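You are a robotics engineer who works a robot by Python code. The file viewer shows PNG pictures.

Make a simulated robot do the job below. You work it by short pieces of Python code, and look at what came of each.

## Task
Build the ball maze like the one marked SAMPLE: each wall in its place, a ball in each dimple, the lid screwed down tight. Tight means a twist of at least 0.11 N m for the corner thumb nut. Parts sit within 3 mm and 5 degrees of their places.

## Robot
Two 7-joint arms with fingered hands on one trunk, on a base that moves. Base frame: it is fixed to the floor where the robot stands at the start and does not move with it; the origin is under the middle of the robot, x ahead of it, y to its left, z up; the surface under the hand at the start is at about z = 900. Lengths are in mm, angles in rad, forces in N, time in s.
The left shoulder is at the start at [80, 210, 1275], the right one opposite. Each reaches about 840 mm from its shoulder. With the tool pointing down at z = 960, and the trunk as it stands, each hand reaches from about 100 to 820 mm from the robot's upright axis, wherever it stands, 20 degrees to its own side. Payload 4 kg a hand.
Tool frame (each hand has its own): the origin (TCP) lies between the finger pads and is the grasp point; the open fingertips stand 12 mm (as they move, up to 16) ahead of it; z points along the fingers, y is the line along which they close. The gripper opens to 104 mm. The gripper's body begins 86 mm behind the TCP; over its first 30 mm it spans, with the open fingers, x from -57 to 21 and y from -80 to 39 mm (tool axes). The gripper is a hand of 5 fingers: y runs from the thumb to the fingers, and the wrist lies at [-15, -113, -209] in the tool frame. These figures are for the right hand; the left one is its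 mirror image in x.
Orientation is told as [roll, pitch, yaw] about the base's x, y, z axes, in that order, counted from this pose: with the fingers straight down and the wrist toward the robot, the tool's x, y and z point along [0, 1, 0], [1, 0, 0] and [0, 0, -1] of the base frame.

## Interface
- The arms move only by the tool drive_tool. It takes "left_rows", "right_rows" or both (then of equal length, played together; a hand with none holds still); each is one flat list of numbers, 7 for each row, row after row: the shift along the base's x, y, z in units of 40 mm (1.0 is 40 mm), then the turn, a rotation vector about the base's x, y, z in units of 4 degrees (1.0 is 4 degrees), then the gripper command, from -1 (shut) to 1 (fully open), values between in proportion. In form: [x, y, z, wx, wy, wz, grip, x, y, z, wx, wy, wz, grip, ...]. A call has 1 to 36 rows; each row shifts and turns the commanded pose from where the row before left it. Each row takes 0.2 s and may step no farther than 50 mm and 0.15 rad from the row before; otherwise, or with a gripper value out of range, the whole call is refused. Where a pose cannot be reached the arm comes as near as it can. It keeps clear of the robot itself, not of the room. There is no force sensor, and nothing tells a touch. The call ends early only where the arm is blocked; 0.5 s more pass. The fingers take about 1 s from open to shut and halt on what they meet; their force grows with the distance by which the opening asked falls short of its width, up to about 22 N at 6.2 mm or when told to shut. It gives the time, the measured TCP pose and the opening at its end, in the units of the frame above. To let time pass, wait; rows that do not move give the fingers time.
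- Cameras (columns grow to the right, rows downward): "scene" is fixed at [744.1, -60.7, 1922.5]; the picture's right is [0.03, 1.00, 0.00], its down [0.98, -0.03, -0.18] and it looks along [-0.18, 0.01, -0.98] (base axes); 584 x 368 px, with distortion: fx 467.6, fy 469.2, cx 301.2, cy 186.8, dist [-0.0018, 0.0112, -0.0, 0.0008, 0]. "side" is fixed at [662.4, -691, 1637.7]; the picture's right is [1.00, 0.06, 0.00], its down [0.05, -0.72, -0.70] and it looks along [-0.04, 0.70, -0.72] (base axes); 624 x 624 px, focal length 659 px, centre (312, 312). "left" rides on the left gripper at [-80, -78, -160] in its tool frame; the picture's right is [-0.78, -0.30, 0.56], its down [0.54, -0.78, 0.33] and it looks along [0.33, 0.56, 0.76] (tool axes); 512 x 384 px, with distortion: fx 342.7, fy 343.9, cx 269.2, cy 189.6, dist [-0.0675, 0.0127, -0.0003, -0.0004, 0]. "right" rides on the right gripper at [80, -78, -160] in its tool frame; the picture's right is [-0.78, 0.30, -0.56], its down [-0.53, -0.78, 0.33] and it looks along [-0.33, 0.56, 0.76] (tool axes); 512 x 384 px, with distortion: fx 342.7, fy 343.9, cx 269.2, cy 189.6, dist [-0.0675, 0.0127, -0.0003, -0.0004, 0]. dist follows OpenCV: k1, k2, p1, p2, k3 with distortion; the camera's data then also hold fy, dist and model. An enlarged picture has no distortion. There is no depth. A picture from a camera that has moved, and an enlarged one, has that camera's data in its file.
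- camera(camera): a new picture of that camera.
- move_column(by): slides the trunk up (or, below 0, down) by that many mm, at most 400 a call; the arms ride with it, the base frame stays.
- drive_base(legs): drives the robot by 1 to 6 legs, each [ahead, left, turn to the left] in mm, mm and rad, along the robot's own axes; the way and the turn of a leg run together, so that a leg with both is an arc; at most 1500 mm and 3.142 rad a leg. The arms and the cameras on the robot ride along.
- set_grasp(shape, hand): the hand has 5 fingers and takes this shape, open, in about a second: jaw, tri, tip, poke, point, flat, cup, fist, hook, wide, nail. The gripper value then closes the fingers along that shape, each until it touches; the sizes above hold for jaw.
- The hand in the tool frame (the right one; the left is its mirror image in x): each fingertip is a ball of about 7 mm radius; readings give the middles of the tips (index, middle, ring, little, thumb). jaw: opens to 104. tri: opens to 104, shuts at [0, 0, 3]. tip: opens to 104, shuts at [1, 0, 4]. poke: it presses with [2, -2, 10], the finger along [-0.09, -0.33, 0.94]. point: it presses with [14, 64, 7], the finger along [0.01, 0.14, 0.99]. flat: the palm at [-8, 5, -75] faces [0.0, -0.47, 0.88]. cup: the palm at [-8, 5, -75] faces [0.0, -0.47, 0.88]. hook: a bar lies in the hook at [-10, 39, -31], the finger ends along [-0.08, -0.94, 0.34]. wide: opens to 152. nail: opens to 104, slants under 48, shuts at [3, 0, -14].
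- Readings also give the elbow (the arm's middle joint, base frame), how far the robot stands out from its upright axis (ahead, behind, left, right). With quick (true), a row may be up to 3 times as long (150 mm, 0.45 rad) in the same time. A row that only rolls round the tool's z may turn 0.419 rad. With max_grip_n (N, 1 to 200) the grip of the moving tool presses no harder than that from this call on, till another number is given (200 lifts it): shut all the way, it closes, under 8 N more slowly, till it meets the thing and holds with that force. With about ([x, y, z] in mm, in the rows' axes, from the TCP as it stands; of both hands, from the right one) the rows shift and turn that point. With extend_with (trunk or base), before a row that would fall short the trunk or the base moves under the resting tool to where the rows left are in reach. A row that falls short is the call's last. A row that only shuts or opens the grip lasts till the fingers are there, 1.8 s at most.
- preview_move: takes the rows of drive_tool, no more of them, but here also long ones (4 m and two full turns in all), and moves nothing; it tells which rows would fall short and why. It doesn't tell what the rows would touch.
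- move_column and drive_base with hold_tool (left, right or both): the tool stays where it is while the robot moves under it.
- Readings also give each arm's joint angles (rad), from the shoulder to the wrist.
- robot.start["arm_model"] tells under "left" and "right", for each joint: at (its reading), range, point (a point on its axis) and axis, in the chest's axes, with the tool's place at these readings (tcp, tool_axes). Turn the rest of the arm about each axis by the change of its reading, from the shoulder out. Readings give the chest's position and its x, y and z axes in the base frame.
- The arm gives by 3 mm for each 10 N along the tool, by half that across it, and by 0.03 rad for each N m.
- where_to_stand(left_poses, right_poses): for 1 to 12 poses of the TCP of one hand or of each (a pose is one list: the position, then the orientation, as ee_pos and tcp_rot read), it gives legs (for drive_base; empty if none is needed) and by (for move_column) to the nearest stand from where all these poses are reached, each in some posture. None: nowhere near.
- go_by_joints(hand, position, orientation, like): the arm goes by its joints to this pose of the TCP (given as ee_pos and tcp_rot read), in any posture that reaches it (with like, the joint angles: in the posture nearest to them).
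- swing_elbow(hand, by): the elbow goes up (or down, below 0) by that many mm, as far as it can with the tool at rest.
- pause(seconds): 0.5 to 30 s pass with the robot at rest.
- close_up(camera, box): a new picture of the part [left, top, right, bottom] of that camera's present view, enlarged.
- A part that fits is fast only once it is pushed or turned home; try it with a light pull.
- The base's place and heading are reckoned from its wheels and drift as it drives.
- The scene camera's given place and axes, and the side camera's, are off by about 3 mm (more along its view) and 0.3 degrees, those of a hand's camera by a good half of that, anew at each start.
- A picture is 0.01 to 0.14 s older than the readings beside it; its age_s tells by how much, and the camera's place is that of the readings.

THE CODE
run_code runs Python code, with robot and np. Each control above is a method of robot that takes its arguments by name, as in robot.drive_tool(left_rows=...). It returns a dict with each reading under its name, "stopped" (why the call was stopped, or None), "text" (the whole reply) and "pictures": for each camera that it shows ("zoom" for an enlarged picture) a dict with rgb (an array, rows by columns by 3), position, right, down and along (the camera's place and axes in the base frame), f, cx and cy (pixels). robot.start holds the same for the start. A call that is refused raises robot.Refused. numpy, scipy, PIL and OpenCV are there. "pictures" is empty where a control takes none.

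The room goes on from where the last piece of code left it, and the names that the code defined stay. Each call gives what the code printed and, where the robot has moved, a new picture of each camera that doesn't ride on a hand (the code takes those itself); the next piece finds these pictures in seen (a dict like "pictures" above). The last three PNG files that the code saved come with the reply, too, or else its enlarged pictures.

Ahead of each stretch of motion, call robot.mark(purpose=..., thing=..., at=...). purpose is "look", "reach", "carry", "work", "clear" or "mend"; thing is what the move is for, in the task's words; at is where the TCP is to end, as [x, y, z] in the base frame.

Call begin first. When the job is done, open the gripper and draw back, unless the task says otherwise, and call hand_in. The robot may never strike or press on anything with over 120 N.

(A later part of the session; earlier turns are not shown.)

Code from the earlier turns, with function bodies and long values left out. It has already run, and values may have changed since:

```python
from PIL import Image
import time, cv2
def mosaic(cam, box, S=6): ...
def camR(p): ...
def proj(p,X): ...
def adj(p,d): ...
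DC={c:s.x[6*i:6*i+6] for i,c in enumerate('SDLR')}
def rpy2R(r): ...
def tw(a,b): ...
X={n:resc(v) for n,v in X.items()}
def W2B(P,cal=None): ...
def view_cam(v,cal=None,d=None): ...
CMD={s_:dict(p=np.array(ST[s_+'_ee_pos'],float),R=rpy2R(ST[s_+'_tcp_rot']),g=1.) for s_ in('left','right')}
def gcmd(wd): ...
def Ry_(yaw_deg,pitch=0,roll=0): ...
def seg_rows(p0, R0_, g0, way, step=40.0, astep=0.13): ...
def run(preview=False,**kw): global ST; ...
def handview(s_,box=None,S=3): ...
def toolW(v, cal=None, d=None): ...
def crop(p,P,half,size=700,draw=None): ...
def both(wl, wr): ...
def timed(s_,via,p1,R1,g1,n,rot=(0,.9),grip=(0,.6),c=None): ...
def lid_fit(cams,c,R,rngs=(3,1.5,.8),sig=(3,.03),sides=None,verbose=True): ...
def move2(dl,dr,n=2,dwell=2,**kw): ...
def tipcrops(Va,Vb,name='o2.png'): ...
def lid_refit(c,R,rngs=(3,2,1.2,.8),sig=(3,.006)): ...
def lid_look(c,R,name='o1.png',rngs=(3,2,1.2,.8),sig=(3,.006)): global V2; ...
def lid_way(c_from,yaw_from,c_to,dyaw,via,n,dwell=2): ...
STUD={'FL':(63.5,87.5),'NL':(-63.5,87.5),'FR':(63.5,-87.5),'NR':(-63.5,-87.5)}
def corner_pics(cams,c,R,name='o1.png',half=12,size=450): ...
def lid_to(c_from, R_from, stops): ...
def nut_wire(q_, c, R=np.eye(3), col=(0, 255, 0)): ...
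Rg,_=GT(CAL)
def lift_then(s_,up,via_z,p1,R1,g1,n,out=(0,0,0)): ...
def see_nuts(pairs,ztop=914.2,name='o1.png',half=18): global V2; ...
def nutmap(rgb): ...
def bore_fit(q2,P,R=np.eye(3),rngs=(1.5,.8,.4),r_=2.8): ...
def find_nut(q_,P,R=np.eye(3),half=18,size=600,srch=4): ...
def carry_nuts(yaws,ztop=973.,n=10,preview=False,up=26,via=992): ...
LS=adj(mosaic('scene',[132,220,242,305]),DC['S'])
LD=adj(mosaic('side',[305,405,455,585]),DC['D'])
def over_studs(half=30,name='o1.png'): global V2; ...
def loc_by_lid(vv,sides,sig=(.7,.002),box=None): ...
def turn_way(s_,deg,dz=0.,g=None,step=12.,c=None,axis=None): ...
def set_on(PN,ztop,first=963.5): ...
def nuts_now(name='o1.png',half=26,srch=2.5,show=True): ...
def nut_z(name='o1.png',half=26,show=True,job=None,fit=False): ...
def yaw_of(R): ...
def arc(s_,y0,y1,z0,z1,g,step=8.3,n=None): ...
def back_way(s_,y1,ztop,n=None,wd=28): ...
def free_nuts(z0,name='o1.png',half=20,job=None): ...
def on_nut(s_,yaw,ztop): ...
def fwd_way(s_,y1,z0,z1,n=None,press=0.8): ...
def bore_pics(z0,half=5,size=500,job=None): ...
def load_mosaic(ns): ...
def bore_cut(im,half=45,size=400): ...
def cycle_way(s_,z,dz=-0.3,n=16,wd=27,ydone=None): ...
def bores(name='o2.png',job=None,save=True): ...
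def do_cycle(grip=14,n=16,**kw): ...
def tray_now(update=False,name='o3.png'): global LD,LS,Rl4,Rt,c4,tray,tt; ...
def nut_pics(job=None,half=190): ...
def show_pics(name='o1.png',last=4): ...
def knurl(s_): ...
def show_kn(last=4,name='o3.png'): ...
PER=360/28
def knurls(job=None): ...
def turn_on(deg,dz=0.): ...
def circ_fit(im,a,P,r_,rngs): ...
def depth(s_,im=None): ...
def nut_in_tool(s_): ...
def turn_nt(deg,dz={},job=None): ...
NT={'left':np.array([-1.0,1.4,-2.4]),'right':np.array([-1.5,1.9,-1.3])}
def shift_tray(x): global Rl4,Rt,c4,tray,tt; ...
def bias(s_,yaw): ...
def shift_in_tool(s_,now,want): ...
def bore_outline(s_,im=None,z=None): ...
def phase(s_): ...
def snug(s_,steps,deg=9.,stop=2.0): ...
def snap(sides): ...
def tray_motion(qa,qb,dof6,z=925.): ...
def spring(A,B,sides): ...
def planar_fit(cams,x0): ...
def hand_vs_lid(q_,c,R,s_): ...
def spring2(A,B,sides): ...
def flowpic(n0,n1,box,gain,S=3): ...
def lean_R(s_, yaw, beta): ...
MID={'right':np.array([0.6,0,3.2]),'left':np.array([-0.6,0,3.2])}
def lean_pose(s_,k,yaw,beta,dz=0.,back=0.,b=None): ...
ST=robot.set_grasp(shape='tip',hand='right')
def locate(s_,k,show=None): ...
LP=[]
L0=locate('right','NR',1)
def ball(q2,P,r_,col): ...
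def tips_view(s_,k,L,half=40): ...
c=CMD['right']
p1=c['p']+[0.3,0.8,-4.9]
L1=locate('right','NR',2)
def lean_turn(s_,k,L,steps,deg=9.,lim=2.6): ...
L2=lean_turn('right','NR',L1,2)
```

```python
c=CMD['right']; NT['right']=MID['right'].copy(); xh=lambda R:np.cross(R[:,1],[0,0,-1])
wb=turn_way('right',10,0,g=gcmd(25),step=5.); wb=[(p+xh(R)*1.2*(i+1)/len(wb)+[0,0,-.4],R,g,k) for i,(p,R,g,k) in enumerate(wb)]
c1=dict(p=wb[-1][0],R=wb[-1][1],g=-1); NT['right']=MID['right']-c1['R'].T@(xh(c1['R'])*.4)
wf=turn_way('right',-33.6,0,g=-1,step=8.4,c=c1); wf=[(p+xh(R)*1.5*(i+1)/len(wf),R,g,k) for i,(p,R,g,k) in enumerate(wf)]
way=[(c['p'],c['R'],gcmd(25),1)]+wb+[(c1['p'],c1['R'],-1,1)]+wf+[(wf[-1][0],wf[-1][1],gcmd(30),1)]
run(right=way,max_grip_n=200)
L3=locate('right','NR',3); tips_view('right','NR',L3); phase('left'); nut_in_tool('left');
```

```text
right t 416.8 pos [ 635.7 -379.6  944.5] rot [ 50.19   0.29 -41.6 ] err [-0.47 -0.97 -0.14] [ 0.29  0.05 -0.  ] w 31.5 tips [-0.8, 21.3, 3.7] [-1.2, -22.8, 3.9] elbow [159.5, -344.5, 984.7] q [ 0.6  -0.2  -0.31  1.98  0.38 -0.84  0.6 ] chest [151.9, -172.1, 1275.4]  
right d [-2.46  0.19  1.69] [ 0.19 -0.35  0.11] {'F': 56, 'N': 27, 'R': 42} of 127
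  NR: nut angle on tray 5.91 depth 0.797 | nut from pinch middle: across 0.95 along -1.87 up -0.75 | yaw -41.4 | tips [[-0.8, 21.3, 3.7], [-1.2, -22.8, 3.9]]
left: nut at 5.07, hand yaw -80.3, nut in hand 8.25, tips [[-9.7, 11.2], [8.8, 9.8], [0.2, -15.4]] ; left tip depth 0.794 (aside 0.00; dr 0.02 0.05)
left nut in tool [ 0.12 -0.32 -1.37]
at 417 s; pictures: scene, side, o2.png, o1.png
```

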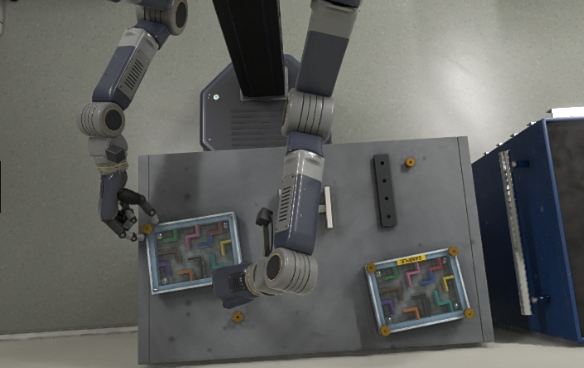

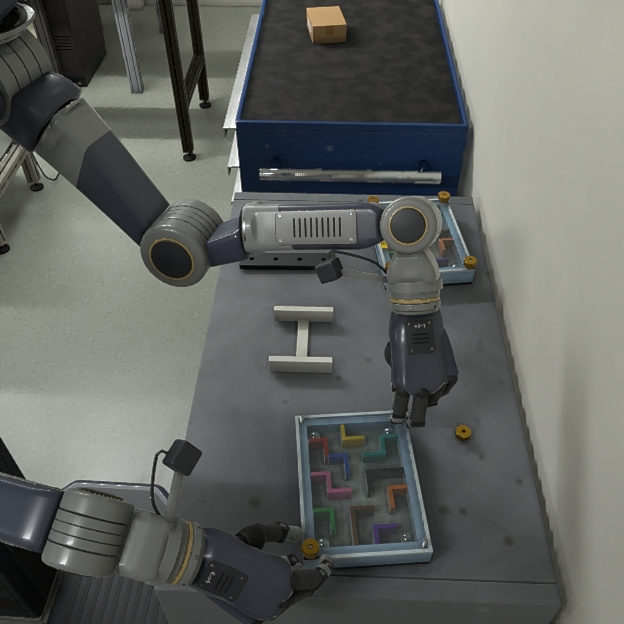

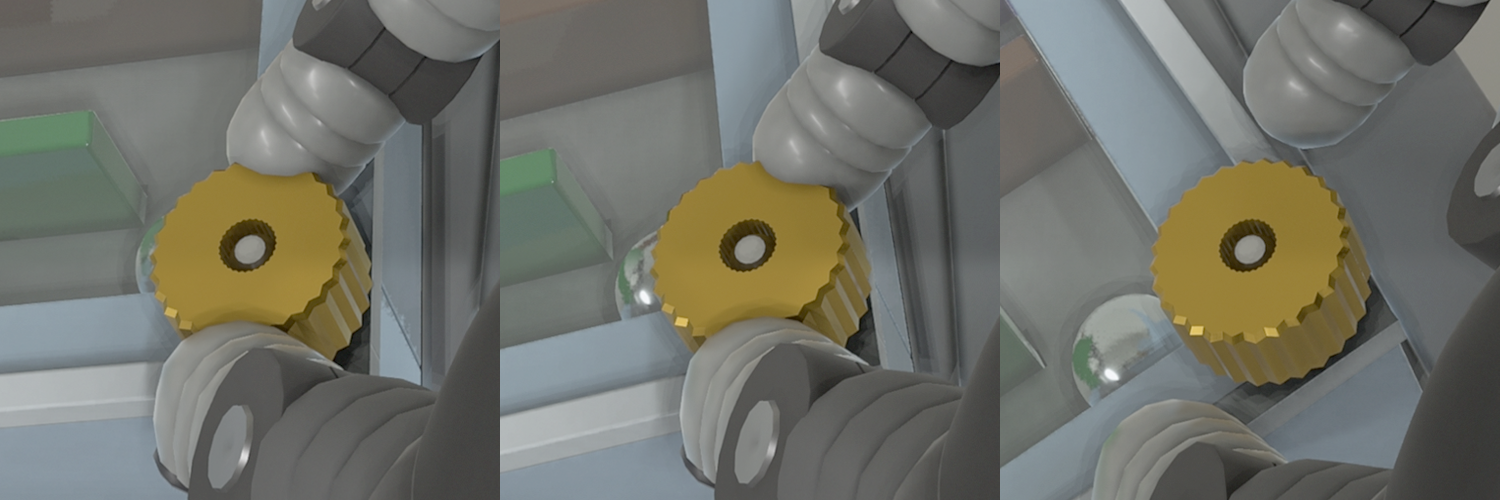

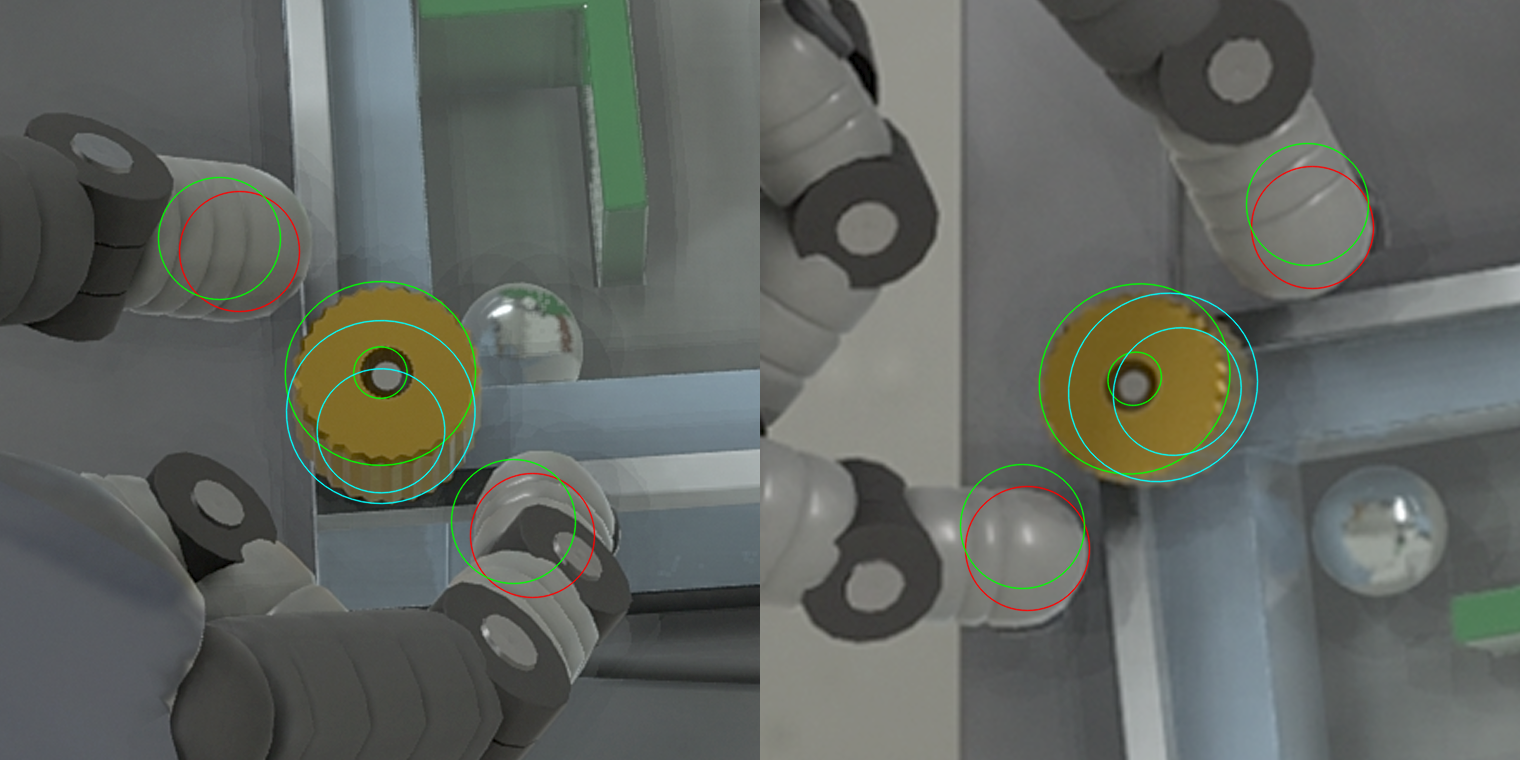

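```python
AIMP={'left':np.array([0.2,1.0,-1.0]),'right':np.array([-0.2,1.0,-1.0])}
def over_nut(s_,k,yaw,dz):
    R=Rg.T@Ry_(yaw); return W2B(np.r_[X[k][:2],914.2+dz])-R@AIMP[s_],R
pl,Rl_=over_nut('left','nD',60,48); pr,Rr_=over_nut('right','nB',45,62)
c=CMD['left']; g=gcmd(32); a=c['p']+[0,0,28]
wl=[(c['p'],c['R'],gcmd(28),1),(c['p']+[0,0,11],c['R'],g,1),(a,c['R'],g,1)]+timed('left',[a+[0,0,35],np.r_[pl[:2],1015]],pl,Rl_,g,22,rot=(0.,1.),c=dict(p=a,R=c['R'],g=g))
c=CMD['right']; a=c['p']+[0,0,24]
wr=[(c['p'],c['R'],c['g'],1),(c['p']+[0,0,9],c['R'],c['g'],1),(a,c['R'],c['g'],1)]+timed('right',[a+[0,0,30],np.r_[760,-330,1005],np.r_[pr[:2],1005]],pr,Rr_,gcmd(70),22,rot=(0,.95),c=dict(p=a,R=c['R'],g=c['g']))
def steps_ok(s_,w_):
    r=np.array(seg_rows(CMD[s_]['p'],CMD[s_]['R'],CMD[s_]['g'],w_)[0]); print(s_,len(r),'rows, longest %.1f mm, %.3f rad'%(np.linalg.norm(r[:,:3],axis=1).max()*40,np.radians(np.linalg.norm(r[:,3:6],axis=1).max()*4)))
steps_ok('left',wl); steps_ok('right',wr); print(np.array([w_[0] for w_ in wl])[::3].round().tolist()); print(np.array([w_[0] for w_ in wr])[::3].round().tolist())
run(left=wl,right=wr,preview=True)
```

```text
left 25 rows, longest 26.8 mm, 0.141 rad
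right 25 rows, longest 16.3 mm, 0.104 rad
[[740.0, -191.0, 946.0], [736.0, -184.0, 981.0], [711.0, -144.0, 992.0], [676.0, -87.0, 998.0], [636.0, -21.0, 1001.0], [594.0, 48.0, 1000.0], [555.0, 111.0, 994.0], [523.0, 163.0, 984.0], [505.0, 191.0, 963.0]]
[[636.0, -379.0, 945.0], [638.0, -378.0, 975.0], [662.0, -365.0, 988.0], [695.0, -343.0, 995.0], [731.0, -313.0, 999.0], [765.0, -278.0, 999.0], [794.0, -243.0, 997.0], [815.0, -212.0, 990.0], [824.0, -196.0, 976.0]]
25 rows: every row is in reach
left fingertips at the last pose, as now bent (base frame): [[520.0, 196.0, 960.0], [504.0, 205.0, 961.0], [482.0, 200.0, 1030.0], [473.0, 206.0, 1035.0], [500.0, 179.0, 962.0]]
right fingertips at the last pose, as now bent (base frame): [[839.0, -181.0, 973.0], [828.0, -205.0, 1025.0], [837.0, -219.0, 1033.0], [844.0, -228.0, 1039.0], [809.0, -213.0, 974.0]]
at 417 s; pictures: scene, side
```

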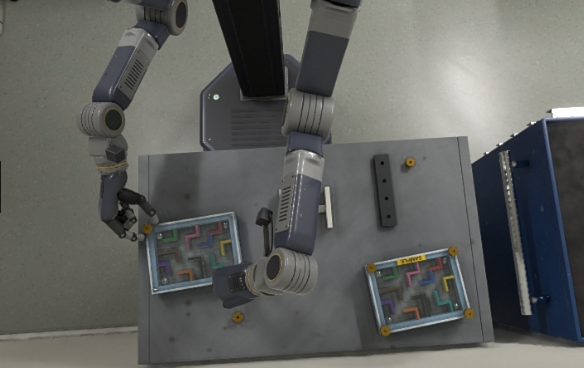

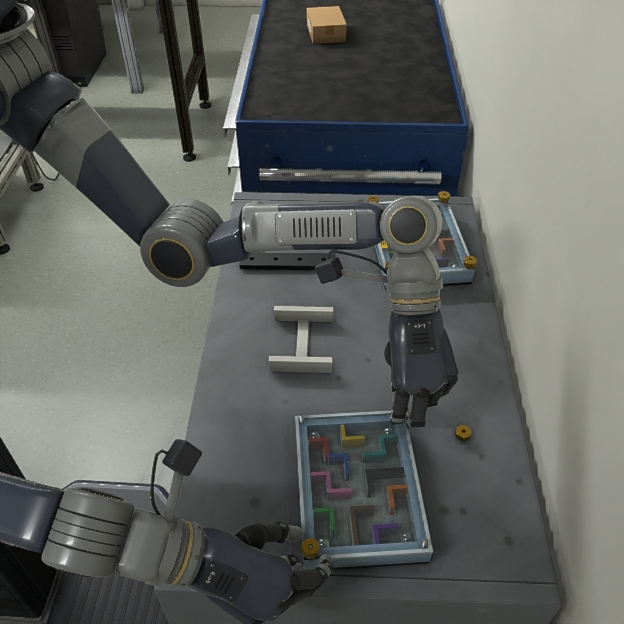

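```python
robot.mark(purpose='reach',thing='thumb nuts',at=[round(float(x),1) for x in over_nut('right','nB',45,0)[0]])
run(left=wl,right=wr)
ST=robot.set_grasp(shape='tri',hand='right'); CMD['right']['g']=1.
JOB={'left':'NL','right':'FR'}; NUT={'left':'nD','right':'nB'}; YW={'left':60,'right':45}
ways={s_:[(*over_nut(s_,NUT[s_],YW[s_],32),gcmd(44 if s_=='right' else 32),2),(*over_nut(s_,NUT[s_],YW[s_],14),gcmd(32),3),(*over_nut(s_,NUT[s_],YW[s_],14),gcmd(32),1)] for s_ in JOB}
run(**ways)
tray_now(update=True)
SN=see_nuts(NUT)
```

```text
left t 423.7 pos [506.6 190.4 965. ] rot [-0.06  0.   59.64] err [ 1.12 -0.93  2.35] [-0.08 -0.09 -0.36] w 30.4 tips [-8.7, 23.0, 3.6] [-0.1, -24.3, 2.4] elbow [218.2, 29.7, 975.8] q [-0.25  0.03  0.56  2.2  -0.43 -1.7   0.56] chest [152.7, -172.0, 1274.6]  
right t 423.7 pos [ 825.  -195.5  976.5] rot [ 0.34  0.23 45.15] err [0.63 0.3  0.4 ] [0.03 0.36 0.14] w 67.5 tips [0.4, 42.0, 4.5] [-0.1, -43.1, 3.1] elbow [486.2, -408.6, 1124.2] q [ 0.05  1.09 -0.65  0.78  0.84 -1.14 -0.43] chest [152.7, -172.0, 1274.6]  
left t 426.4 pos [506.4 190.8 929.9] rot [-0.17  0.   59.64] err [ 0.94 -0.56  1.25] [-0.13 -0.19 -0.36] w 30.4 tips [-8.7, 23.0, 3.6] [-0.1, -24.3, 2.4] elbow [189.3, 36.3, 979.3] q [-0.26 -0.07  0.54  2.14 -0.39 -1.58  0.67] chest [152.5, -171.9, 1274.6]  
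right t 426.4 pos [ 823.  -195.2  928.9] rot [ 0.34  0.23 45.15] err [-1.33  0.56  0.8 ] [0.03 0.36 0.14] w 29.7 tips [8.0, 18.7, 3.6] [0.6, -12.2, 1.1] elbow [477.2, -402.3, 1110.3] q [ 0.04  1.03 -0.64  0.7   0.83 -1.04 -0.49] chest [152.5, -171.9, 1274.6]  
tray moved [0.21 0.12] 0.12 deg [107, 150] [121, 151]
true minus command [ 2.05 -0.74  1.21] [-0.11 -0.17 -0.35]
left nD off [ 0.76 -0.64  0.09] in tool [ 1.42  0.43 14.2 ] rms 0.03 dr -0.05
true minus command [-1.03  0.74  0.84] [-0.03  0.43  0.06]
right nB off [ 0.04  0.49 -0.03] in tool [-1.2   1.66 13.82] rms 0.03 dr -0.02
at 426 s; pictures: scene, side, o3.png, o1.png
```

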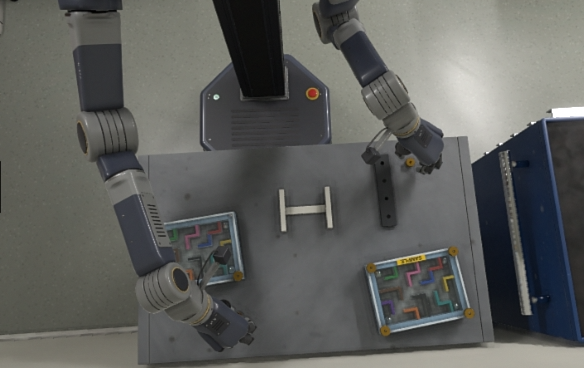

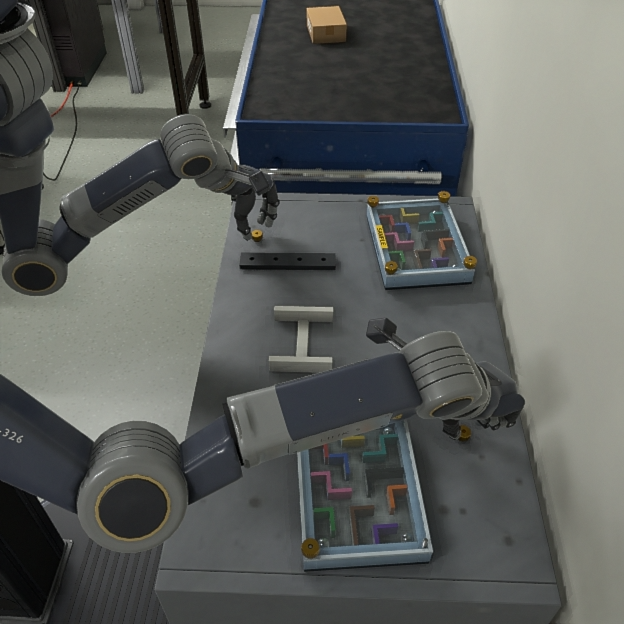

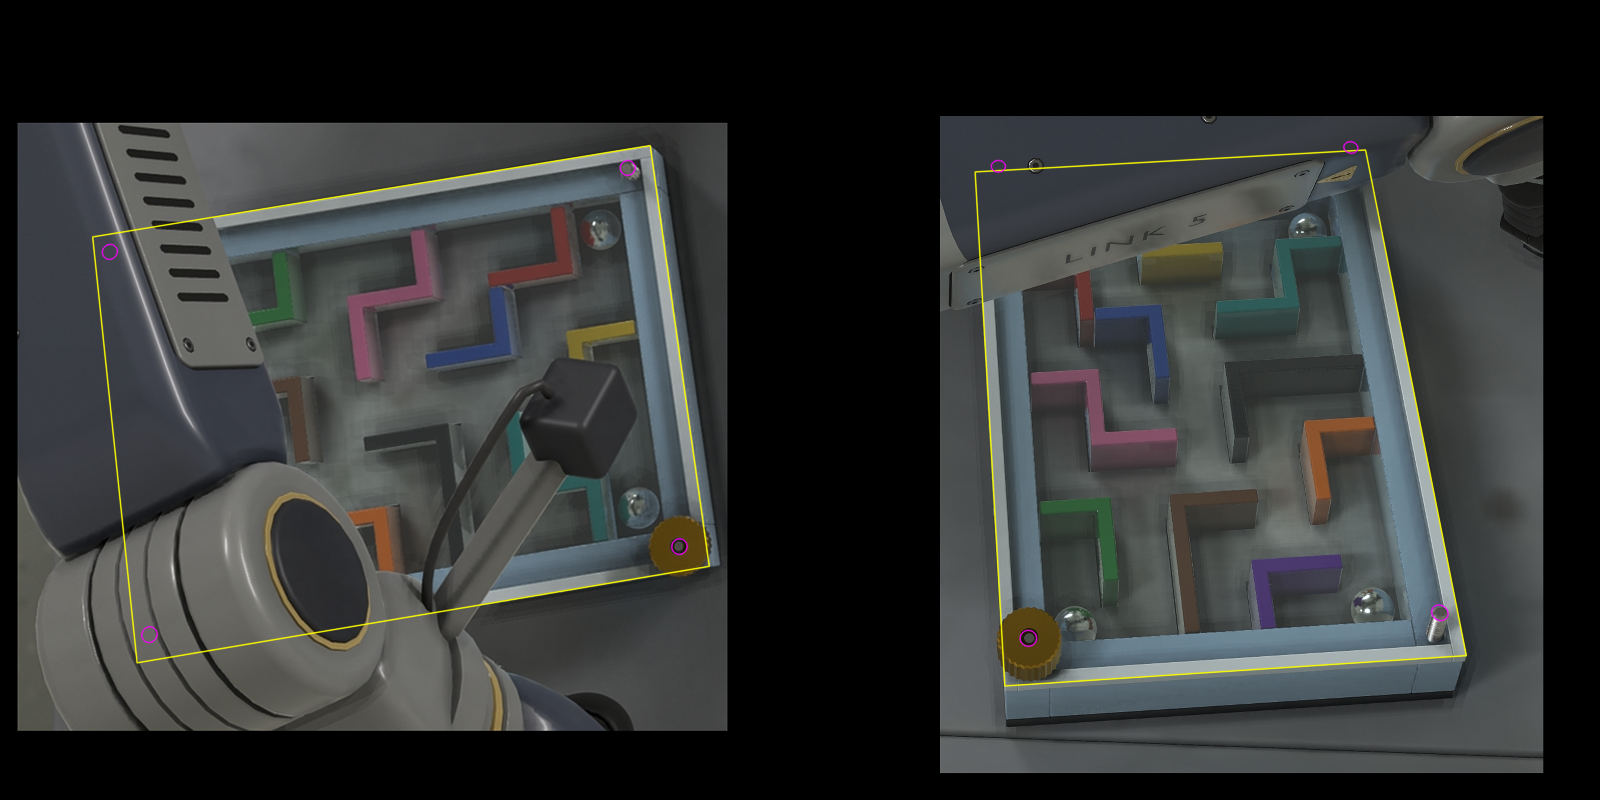

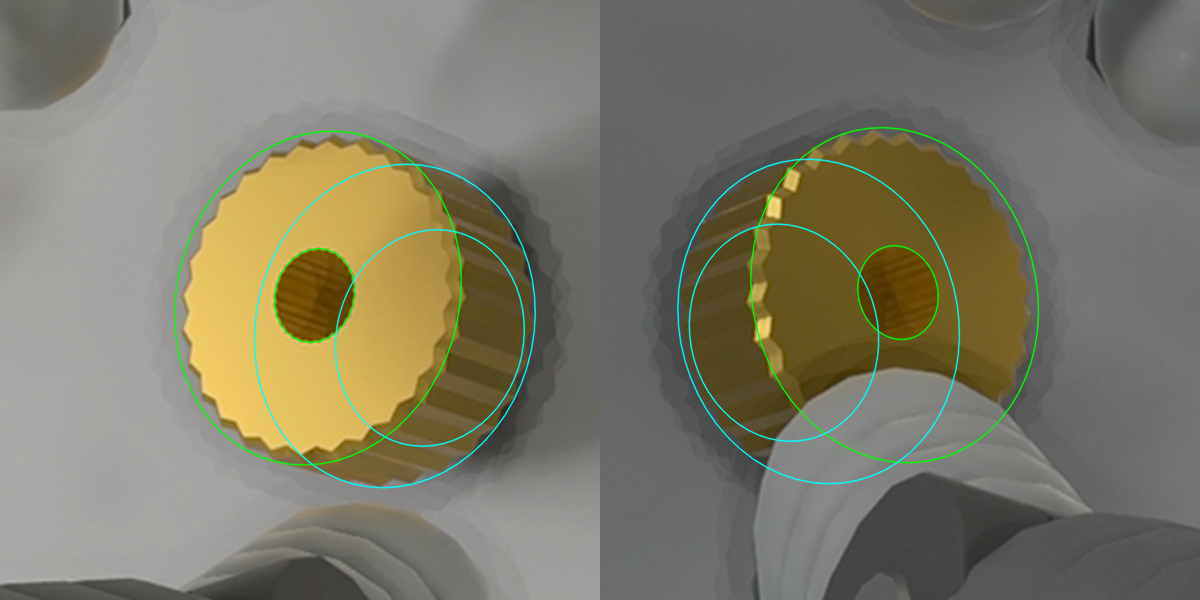

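```python
print(ST['right_fingertips'],ST['right_grip_width'],ST['right_shape'],CMD['right']['g']); print(ST['text'][:900])
a=robot.camera(camera='right')['pictures']['right']['rgb']; b=robot.close_up(camera='side',box=[425,370,545,460])['pictures']['zoom']['rgb']
Image.fromarray(np.hstack([cv2.resize((255*(a/255.)**.7).astype(np.uint8),(900,675)),cv2.resize(b,(int(675*b.shape[1]/b.shape[0]),675))])).save('o2.png')
```

```text
[[8.0, 18.7, 3.6], [-9.1, 19.9, 1.4], [-25.4, -7.2, -56.7], [-36.1, -7.6, -63.2], [0.6, -12.2, 1.1]] 29.7 tri -0.3846153846153846
time: 426.4
left_ee_pos: [506.4, 190.8, 929.9]
left_tcp_rot: [-0.003, 0.0, 1.041]
left_grip_width: 30.4
left_shape: tri
left_fingertips: [[-8.7, 23.0, 3.6], [7.8, 22.8, 3.6], [25.4, -6.3, -55.1], [35.9, -8.5, -61.9], [-0.1, -24.3, 2.4]]
left_joint angles: [-0.258, -0.073, 0.538, 2.138, -0.394, -1.58, 0.67]
left_elbow: [189.3, 36.3, 979.3]
right_ee_pos: [823.0, -195.2, 928.9]
right_tcp_rot: [0.006, 0.004, 0.788]
right_grip_width: 29.7
right_shape: tri
right_fingertips: [[8.0, 18.7, 3.6], [-9.1, 19.9, 1.4], [-25.4, -7.2, -56.7], [-36.1, -7.6, -63.2], [0.6, -12.2, 1.1]]
right_joint angles: [0.035, 1.033, -0.644, 0.702, 0.834, -1.044, -0.494]
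right_elbow: [477.2, -402.3, 1110.3]
left joints allow a turn about the tool's z of: [1.571, -3.316]
right joints allow a turn about the tool's z of: [1.745, -0.524]
trunk travel left (down, up): [-650.0, 190.0]
robot x, y, heading: [148.5, -170.7, 0.0]
at 426 s; pictures: o2.png
```

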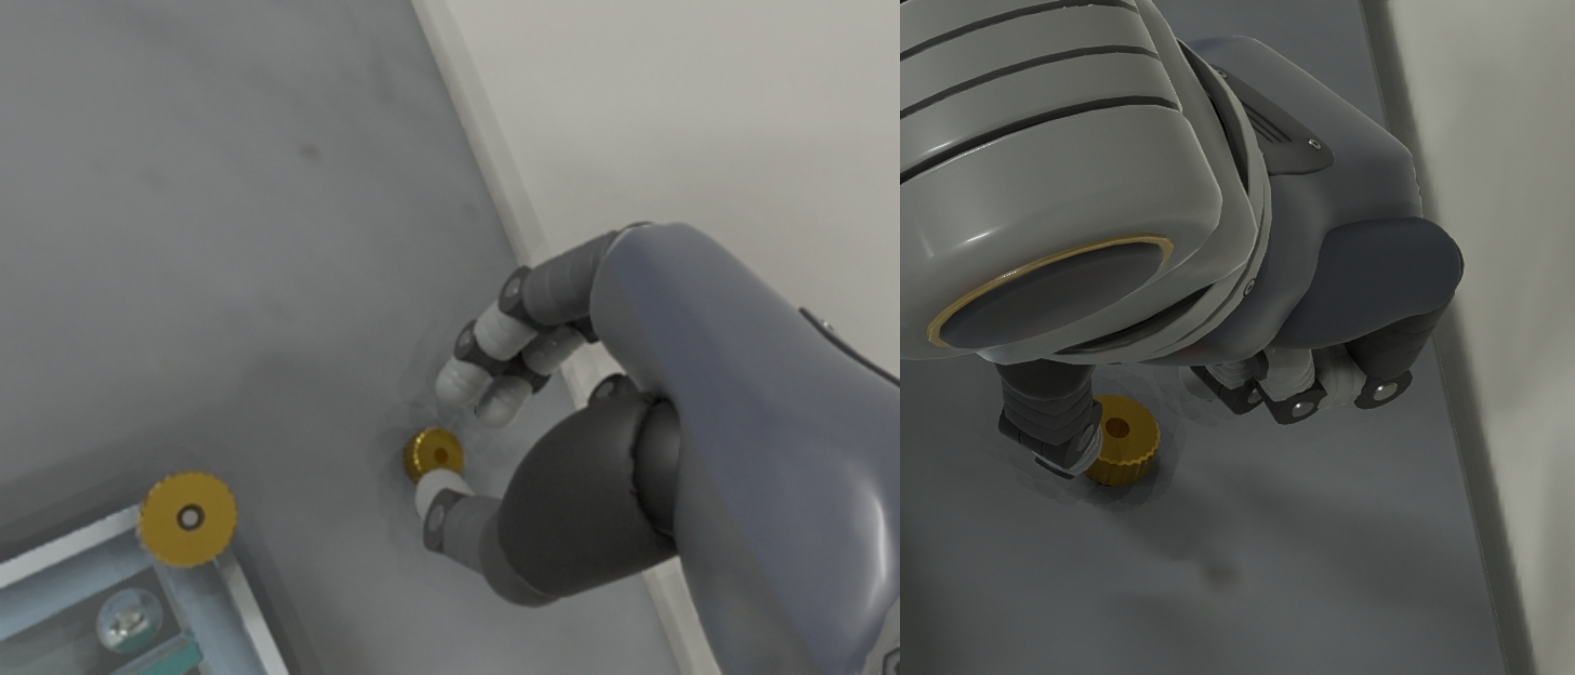

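```python
FIN={s_:CMD[s_]['p']+CMD[s_]['R']@(SN[s_]-AIMP[s_]) for s_ in JOB}; print({s_:(FIN[s_]-CMD[s_]['p']).round(2) for s_ in JOB})
ways={'left':[(np.r_[FIN['left'][:2],CMD['left']['p'][2]-2],CMD['left']['R'],gcmd(32),2)],'right':[(np.r_[FIN['right'][:2],CMD['right']['p'][2]],CMD['right']['R'],gcmd(40),1),(np.r_[FIN['right'][:2],CMD['right']['p'][2]],CMD['right']['R'],gcmd(40),1)]}
run(**ways); print(ST['right_fingertips'])
```

```text
{'left': array([ -1.35,   0.13, -15.2 ]), 'right': array([  1.16,  -0.23, -14.83])}
left t 427.6 pos [506.5 191.8 928.6] rot [-0.17  0.   59.64] err [2.39 0.31 1.95] [-0.13 -0.19 -0.36] w 30.4 tips [-8.7, 23.0, 3.6] [-0.1, -24.3, 2.4] elbow [185.0, 35.6, 975.1] q [-0.26 -0.08  0.53  2.14 -0.39 -1.58  0.68] chest [152.5, -171.9, 1274.6]  
right t 427.6 pos [ 825.3 -197.2  928.5] rot [ 0.34  0.23 45.15] err [-0.19 -1.22  0.4 ] [0.03 0.36 0.14] w 38.6 tips [8.3, 26.8, 4.2] [-0.2, -27.8, 2.4] elbow [476.8, -402.6, 1107.4] q [ 0.03  1.04 -0.64  0.69  0.84 -1.04 -0.5 ] chest [152.5, -171.9, 1274.6]  
[[8.3, 26.8, 4.2], [-9.0, 26.1, 4.7], [-25.0, -6.4, -55.1], [-35.9, -7.8, -61.6], [-0.2, -27.8, 2.4]]
at 428 s; pictures: scene, side
```

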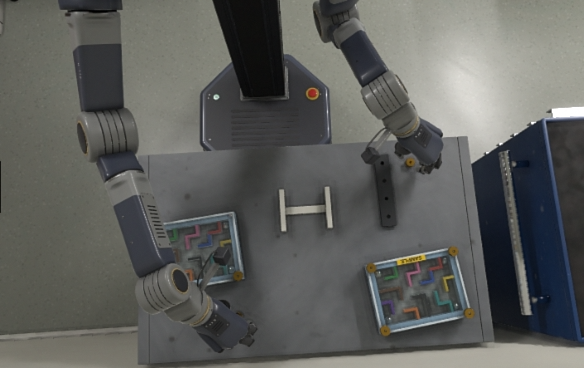

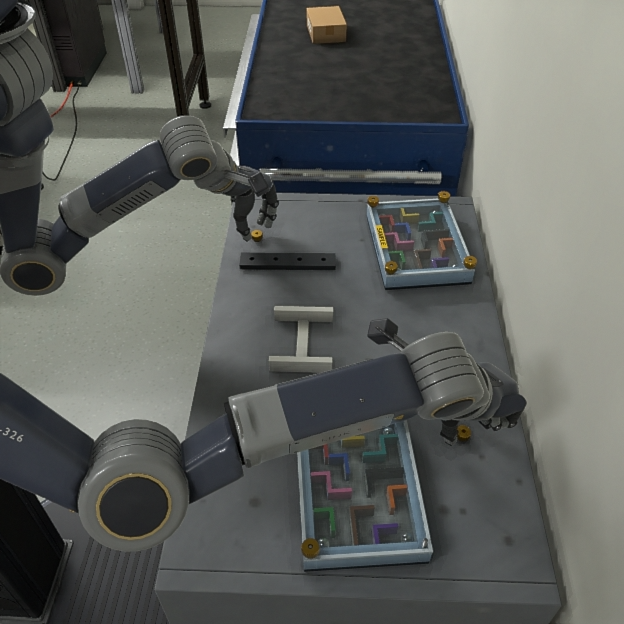

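```python
FIN['left']=FIN['left']+[-0.3,0,0.3]
ways={s_:[(FIN[s_]+[0,0,4],CMD[s_]['R'],gcmd(33),2),(FIN[s_],CMD[s_]['R'],gcmd(30),2),(FIN[s_],CMD[s_]['R'],gcmd(30),1)] for s_ in JOB}
run(**ways); print(ST['right_fingertips'],ST['left_fingertips'])
SN=see_nuts(NUT)
```

```text
left t 429.1 pos [506.4 192.3 913.7] rot [-0.06  0.11 59.64] err [ 2.59  0.81 -0.04] [-0.17 -0.03 -0.36] w 28.8 tips [-8.6, 22.1, 4.0] [-0.1, -22.5, 2.7] elbow [176.9, 42.0, 982.1] q [-0.26 -0.12  0.53  2.11 -0.38 -1.53  0.71] chest [152.5, -171.9, 1274.6]  
right t 429.1 pos [ 824.9 -198.1  914.1] rot [ 0.34  0.23 45.15] err [-0.59 -2.12  0.82] [0.03 0.36 0.14] w 28.1 tips [9.0, 21.7, 4.4] [-0.1, -21.3, 2.6] elbow [476.4, -401.4, 1108.2] q [ 0.02  1.02 -0.64  0.66  0.84 -1.01 -0.53] chest [152.5, -171.9, 1274.6]  
[[9.0, 21.7, 4.4], [-9.4, 21.8, 4.7], [-26.2, -6.7, -55.9], [-36.2, -7.8, -60.9], [-0.1, -21.3, 2.6]] [[-8.6, 22.1, 4.0], [7.7, 22.1, 3.6], [25.4, -6.3, -55.1], [35.9, -8.5, -61.9], [-0.1, -22.5, 2.7]]
true minus command [2.79 0.16 0.82] [-0.13 -0.04 -0.37]
left nD off [ 1.6  -0.33  0.09] in tool [-0.49  0.7  -1.08] rms 0.04 dr -0.04
true minus command [-0.06 -1.19  1.21] [-0.    0.44  0.13]
right nB off [ 0.51 -0.19 -0.03] in tool [ 1.1   1.44 -0.62] rms 0.03 dr -0.02
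at 429 s; pictures: scene, side, o1.png
```

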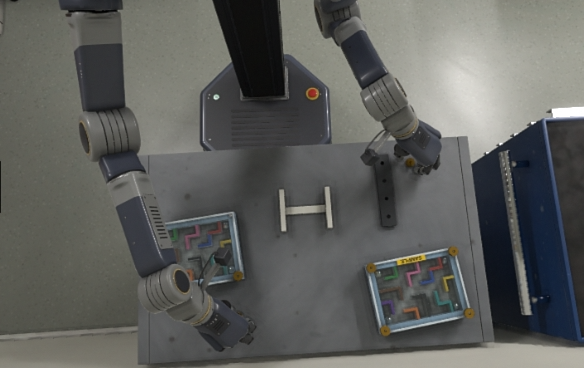

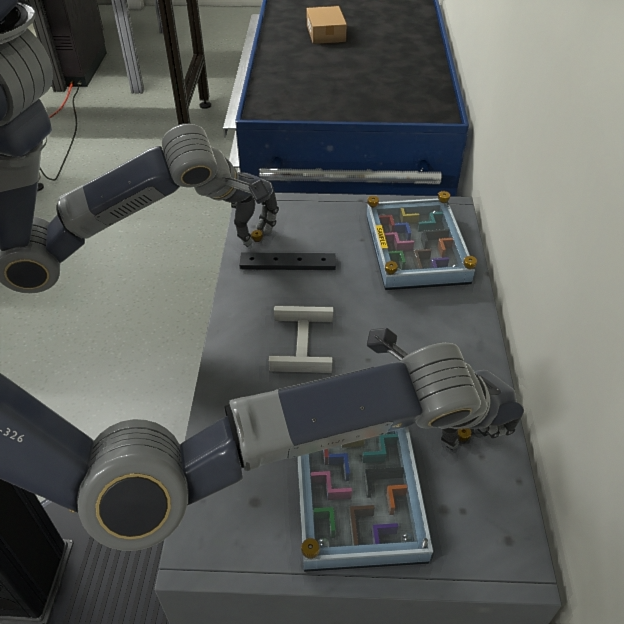

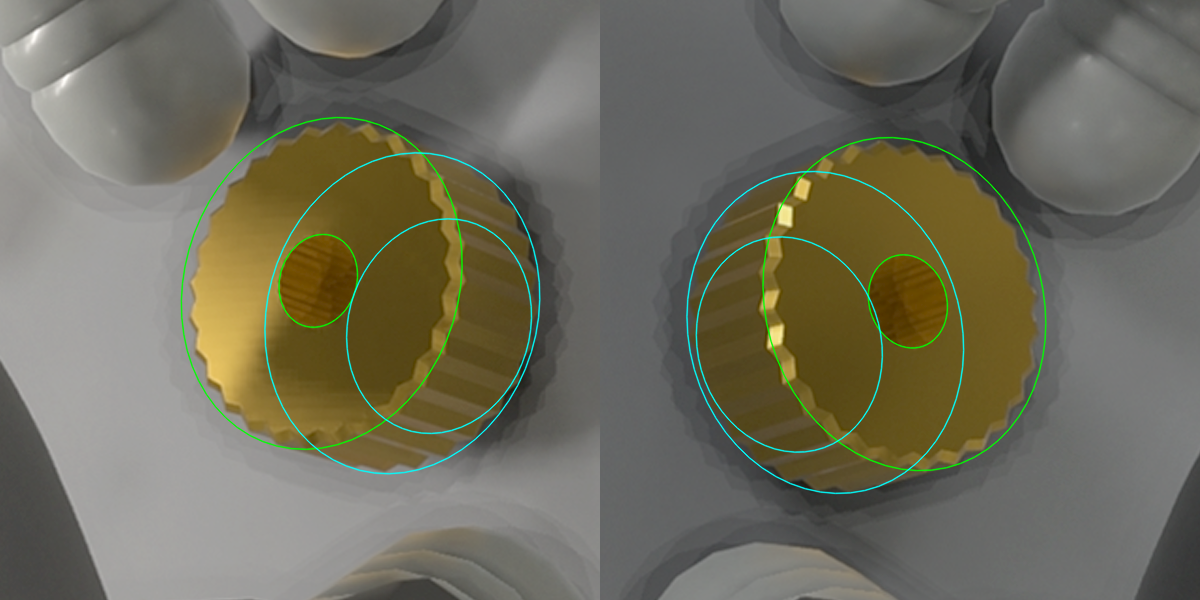

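```python
robot.mark(purpose='reach',thing='thumb nuts',at=[round(float(x),1) for x in CMD['right']['p']])
run(**{s_:[(CMD[s_]['p'],CMD[s_]['R'],-1,1)] for s_ in JOB},max_grip_n=12)
def bore_px(s_):
    vv=handview(s_,[225,200,345,320] if s_=='left' else [190,200,310,320],6); q_=view_cam(vv,d=vv['d']); Rv,tv=toolW(vv)
    P,q2,rms,dr=find_nut(q_,tv+Rv@[0,1,-1],half=22,size=660,srch=3); u=proj(q_,P)[0]-[q_['cx'],q_['cy']]; u=u/q_['f']*2048
    e=(proj(q_,P+[0,0,1])[0]-proj(q_,P)[0])/q_['f']*2048
    return u,e,q2['rgb']
robot.mark(purpose='work',thing='thumb nut',at=[round(float(x),1) for x in CMD['left']['p']-[0,0,8]])
c=dict(CMD['left']); run(left=[(c['p']-[0,0,.3],c['R'],-1,2)],max_grip_n=200); u0,e,im0=bore_px('left'); print(u0.round(1),e.round(2),ST['left_fingertips']); ims=[im0]
for dz in(4,8):
    run(left=[(c['p']-[0,0,dz],c['R'],-1,2)]); u,_,im=bore_px('left'); ims.append(im); sl=(u-u0)@e/(e@e); print('asked down %.1f: nut rose in the hand by %.2f (aside %.2f)'%(dz,sl,np.cross(e,u-u0)/np.linalg.norm(e)/10.8),ST['left_fingertips'])
    if sl>1.3: break
Image.fromarray(np.hstack(ims)).save('o1.png')
```

```text
left t 430.2 pos [506.5 192.3 913.7] rot [-0.06  0.11 59.76] err [ 2.69  0.81 -0.04] [-0.17 -0.03 -0.25] w 11.0 tips [-9.2, 11.7, 4.0] [-0.2, -14.7, 3.1] elbow [176.9, 42.0, 982.1] q [-0.26 -0.12  0.53  2.11 -0.38 -1.53  0.71] chest [152.6, -171.9, 1274.6]  
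right t 430.2 pos [ 825.  -198.2  914. ] rot [ 0.34  0.23 45.15] err [-0.49 -2.22  0.72] [0.03 0.36 0.14] w 12.5 tips [8.5, 14.1, 3.4] [0.0, -14.6, 3.4] elbow [476.4, -401.4, 1108.2] q [ 0.02  1.02 -0.64  0.66  0.84 -1.01 -0.53] chest [152.6, -171.9, 1274.6]  
left t 431.1 pos [506.3 192.4 913.7] rot [-0.06  0.11 59.76] err [2.49 0.91 0.26] [-0.17 -0.03 -0.25] w 7.9 tips [-10.2, 10.3, 4.2] [0.7, -13.2, 1.4] elbow [175.2, 43.4, 978.9] q [-0.26 -0.12  0.53  2.11 -0.38 -1.53  0.71] chest [152.5, -171.9, 1274.6]  
[ 46.1 354.3] [-5.78 -2.15] [[-10.2, 10.3, 4.2], [8.8, 10.0, 3.4], [24.4, -5.5, -64.1], [36.0, -6.7, -69.5], [0.7, -13.2, 1.4]]
left t 431.9 pos [505.4 191.1 912.8] rot [-0.17 -0.11 59.59] err [ 1.59 -0.39  3.06] [-0.03 -0.25 -0.42] w 8.5 tips [-10.6, 10.1, 3.7] [0.7, -13.2, 1.4] elbow [173.8, 42.2, 979.0] q [-0.26 -0.12  0.52  2.11 -0.38 -1.52  0.72] chest [151.0, -171.6, 1274.7]  
asked down 4.0: nut rose in the hand by 0.98 (aside -0.26) [[-10.6, 10.1, 3.7], [10.0, 10.8, 3.1], [25.4, -5.2, -64.9], [37.0, -6.4, -70.0], [0.7, -13.2, 1.4]]
left t 432.6 pos [505.8 191.4 911.3] rot [-0.46 -0.29 59.76] err [ 1.99 -0.09  5.56] [-0.03 -0.58 -0.25] w 8.8 tips [-10.3, 9.7, 3.7] [0.7, -13.2, 1.4] elbow [178.0, 42.7, 977.4] q [-0.26 -0.12  0.52  2.1  -0.38 -1.51  0.73] chest [150.1, -173.1, 1275.0]  
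asked down 8.0: nut rose in the hand by 2.85 (aside -0.47) [[-10.3, 9.7, 3.7], [11.2, 9.0, 3.2], [25.2, -4.1, -65.1], [37.0, -6.4, -70.0], [0.7, -13.2, 1.4]]
at 433 s; pictures: scene, side, o1.png
```

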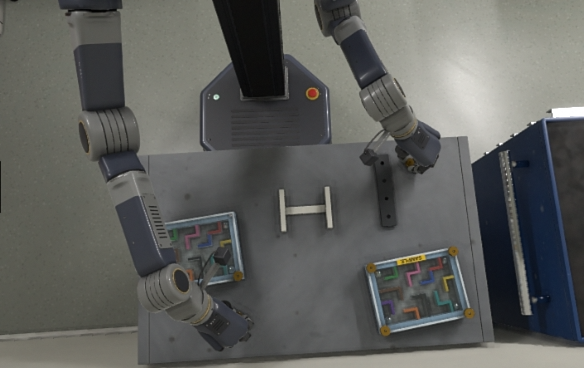

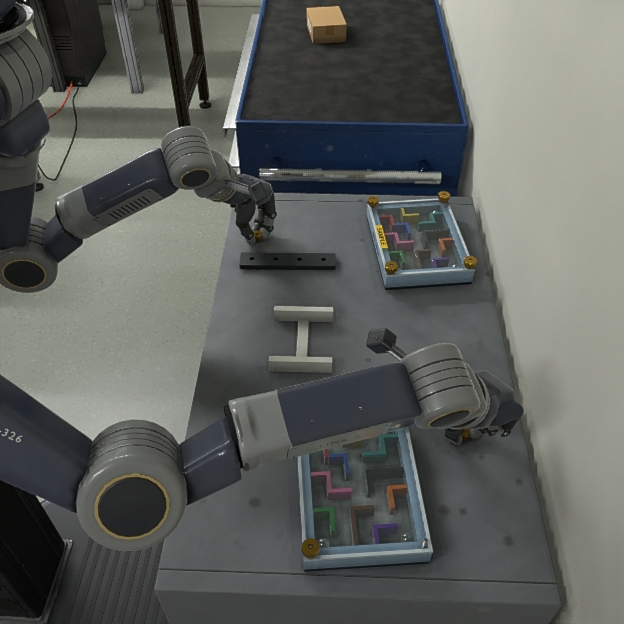

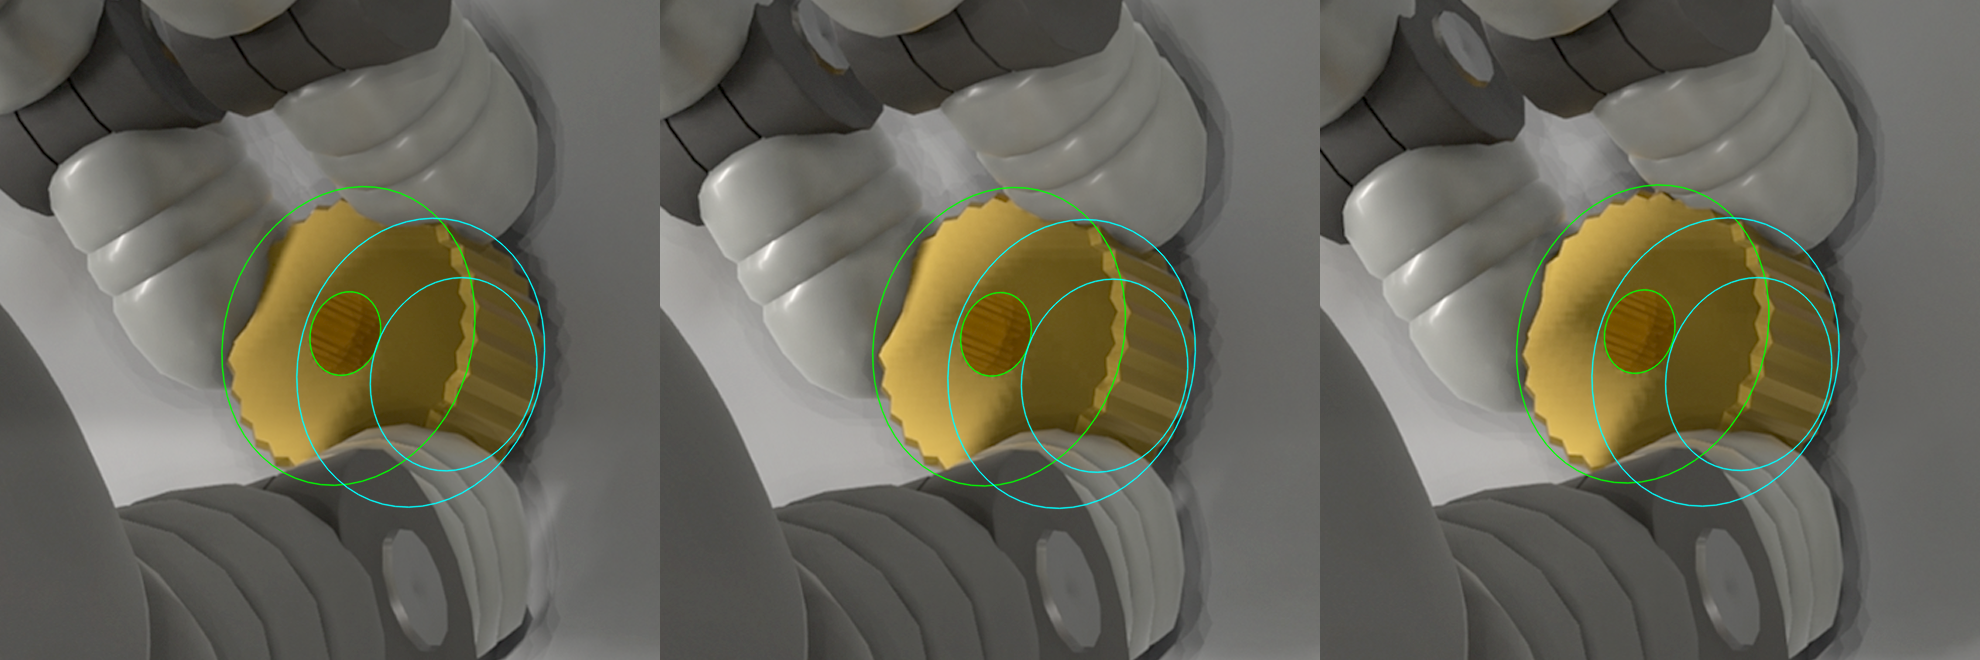

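```python
cl=dict(CMD['left']); cr=dict(CMD['right'])
robot.mark(purpose='work',thing='thumb nut',at=[round(float(x),1) for x in cr['p']-[0,0,3.5]])
run(left=[(cl['p']+[0,0,5.],cl['R'],-1,2)],right=[(cr['p']-[0,0,.2],cr['R'],-1,2)],max_grip_n=200)
ul,_,iml=bore_px('left'); print('left after easing: %.2f'%((ul-u0)@e/(e@e)),ST['left_fingertips'])
v0,er,im0=bore_px('right'); ims=[im0]; print(ST['right_fingertips'])
run(right=[(cr['p']-[0,0,3.7],cr['R'],-1,1)])
for t in(0,1,3):
    if t: ST=robot.pause(seconds=t)
    v,_,im=bore_px('right'); ims.append(im); print('t %.1f: nut rose in the hand by %.2f (aside %.2f)'%(ST['time'],(v-v0)@er/(er@er),np.cross(er,v-v0)/np.linalg.norm(er)/10.8),ST['right_ee_pos'],ST['right_fingertips'][:2],ST['right_fingertips'][4])
Image.fromarray(np.hstack([ims[0],ims[1],ims[3]])).save('o1.png')
```

```text
left t 434.1 pos [506.4 191.9 915. ] rot [-0.23  0.11 59.59] err [2.59 0.41 4.26] [-0.26 -0.18 -0.42] w 8.0 tips [-7.5, 13.0, 5.6] [-3.8, -13.4, 3.2] elbow [173.4, 41.9, 979.4] q [-0.26 -0.12  0.52  2.11 -0.38 -1.52  0.72] chest [151.5, -172.2, 1275.5]  
right t 434.1 pos [ 824.6 -196.9  913.5] rot [ 0.34  0.23 45.15] err [-0.89 -0.92  0.42] [0.03 0.36 0.14] w 11.3 tips [8.5, 15.2, 3.8] [0.0, -12.1, 1.9] elbow [476.0, -397.2, 1104.0] q [ 0.02  1.02 -0.64  0.66  0.84 -1.01 -0.52] chest [151.5, -172.2, 1275.5]  
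left after easing: -0.85 [[-7.5, 13.0, 5.6], [8.8, 7.3, 3.1], [25.2, -4.1, -65.1], [37.0, -6.4, -70.0], [-3.8, -13.4, 3.2]]
[[8.5, 15.2, 3.8], [-10.1, 10.3, 1.7], [-25.0, -3.7, -65.0], [-36.5, -6.0, -70.0], [0.0, -12.1, 1.9]]
right t 434.8 pos [ 825.8 -196.1  912.2] rot [ 0.23  0.   45.09] err [ 0.31 -0.12  2.62] [0.12 0.12 0.08] w 10.4 tips [8.6, 13.8, 3.7] [1.1, -11.5, 2.5] elbow [475.7, -399.0, 1108.8] q [ 0.02  1.02 -0.63  0.65  0.84 -1.   -0.53] chest [151.8, -172.7, 1274.4]  
t 434.8: nut rose in the hand by -0.97 (aside 0.10) [825.8, -196.1, 912.2] [[8.6, 13.8, 3.7], [-9.2, 10.0, 2.9]] [1.1, -11.5, 2.5]
t 435.8: nut rose in the hand by -0.05 (aside 0.32) [825.4, -195.8, 912.1] [[8.6, 13.8, 3.7], [-9.9, 8.8, 2.4]] [0.1, -12.1, 2.4]
t 438.8: nut rose in the hand by 0.06 (aside 0.62) [825.7, -195.8, 912.2] [[8.6, 13.8, 3.7], [-9.0, 10.5, 4.0]] [-1.3, -11.3, 1.8]
at 439 s; pictures: scene, side, o1.png
```

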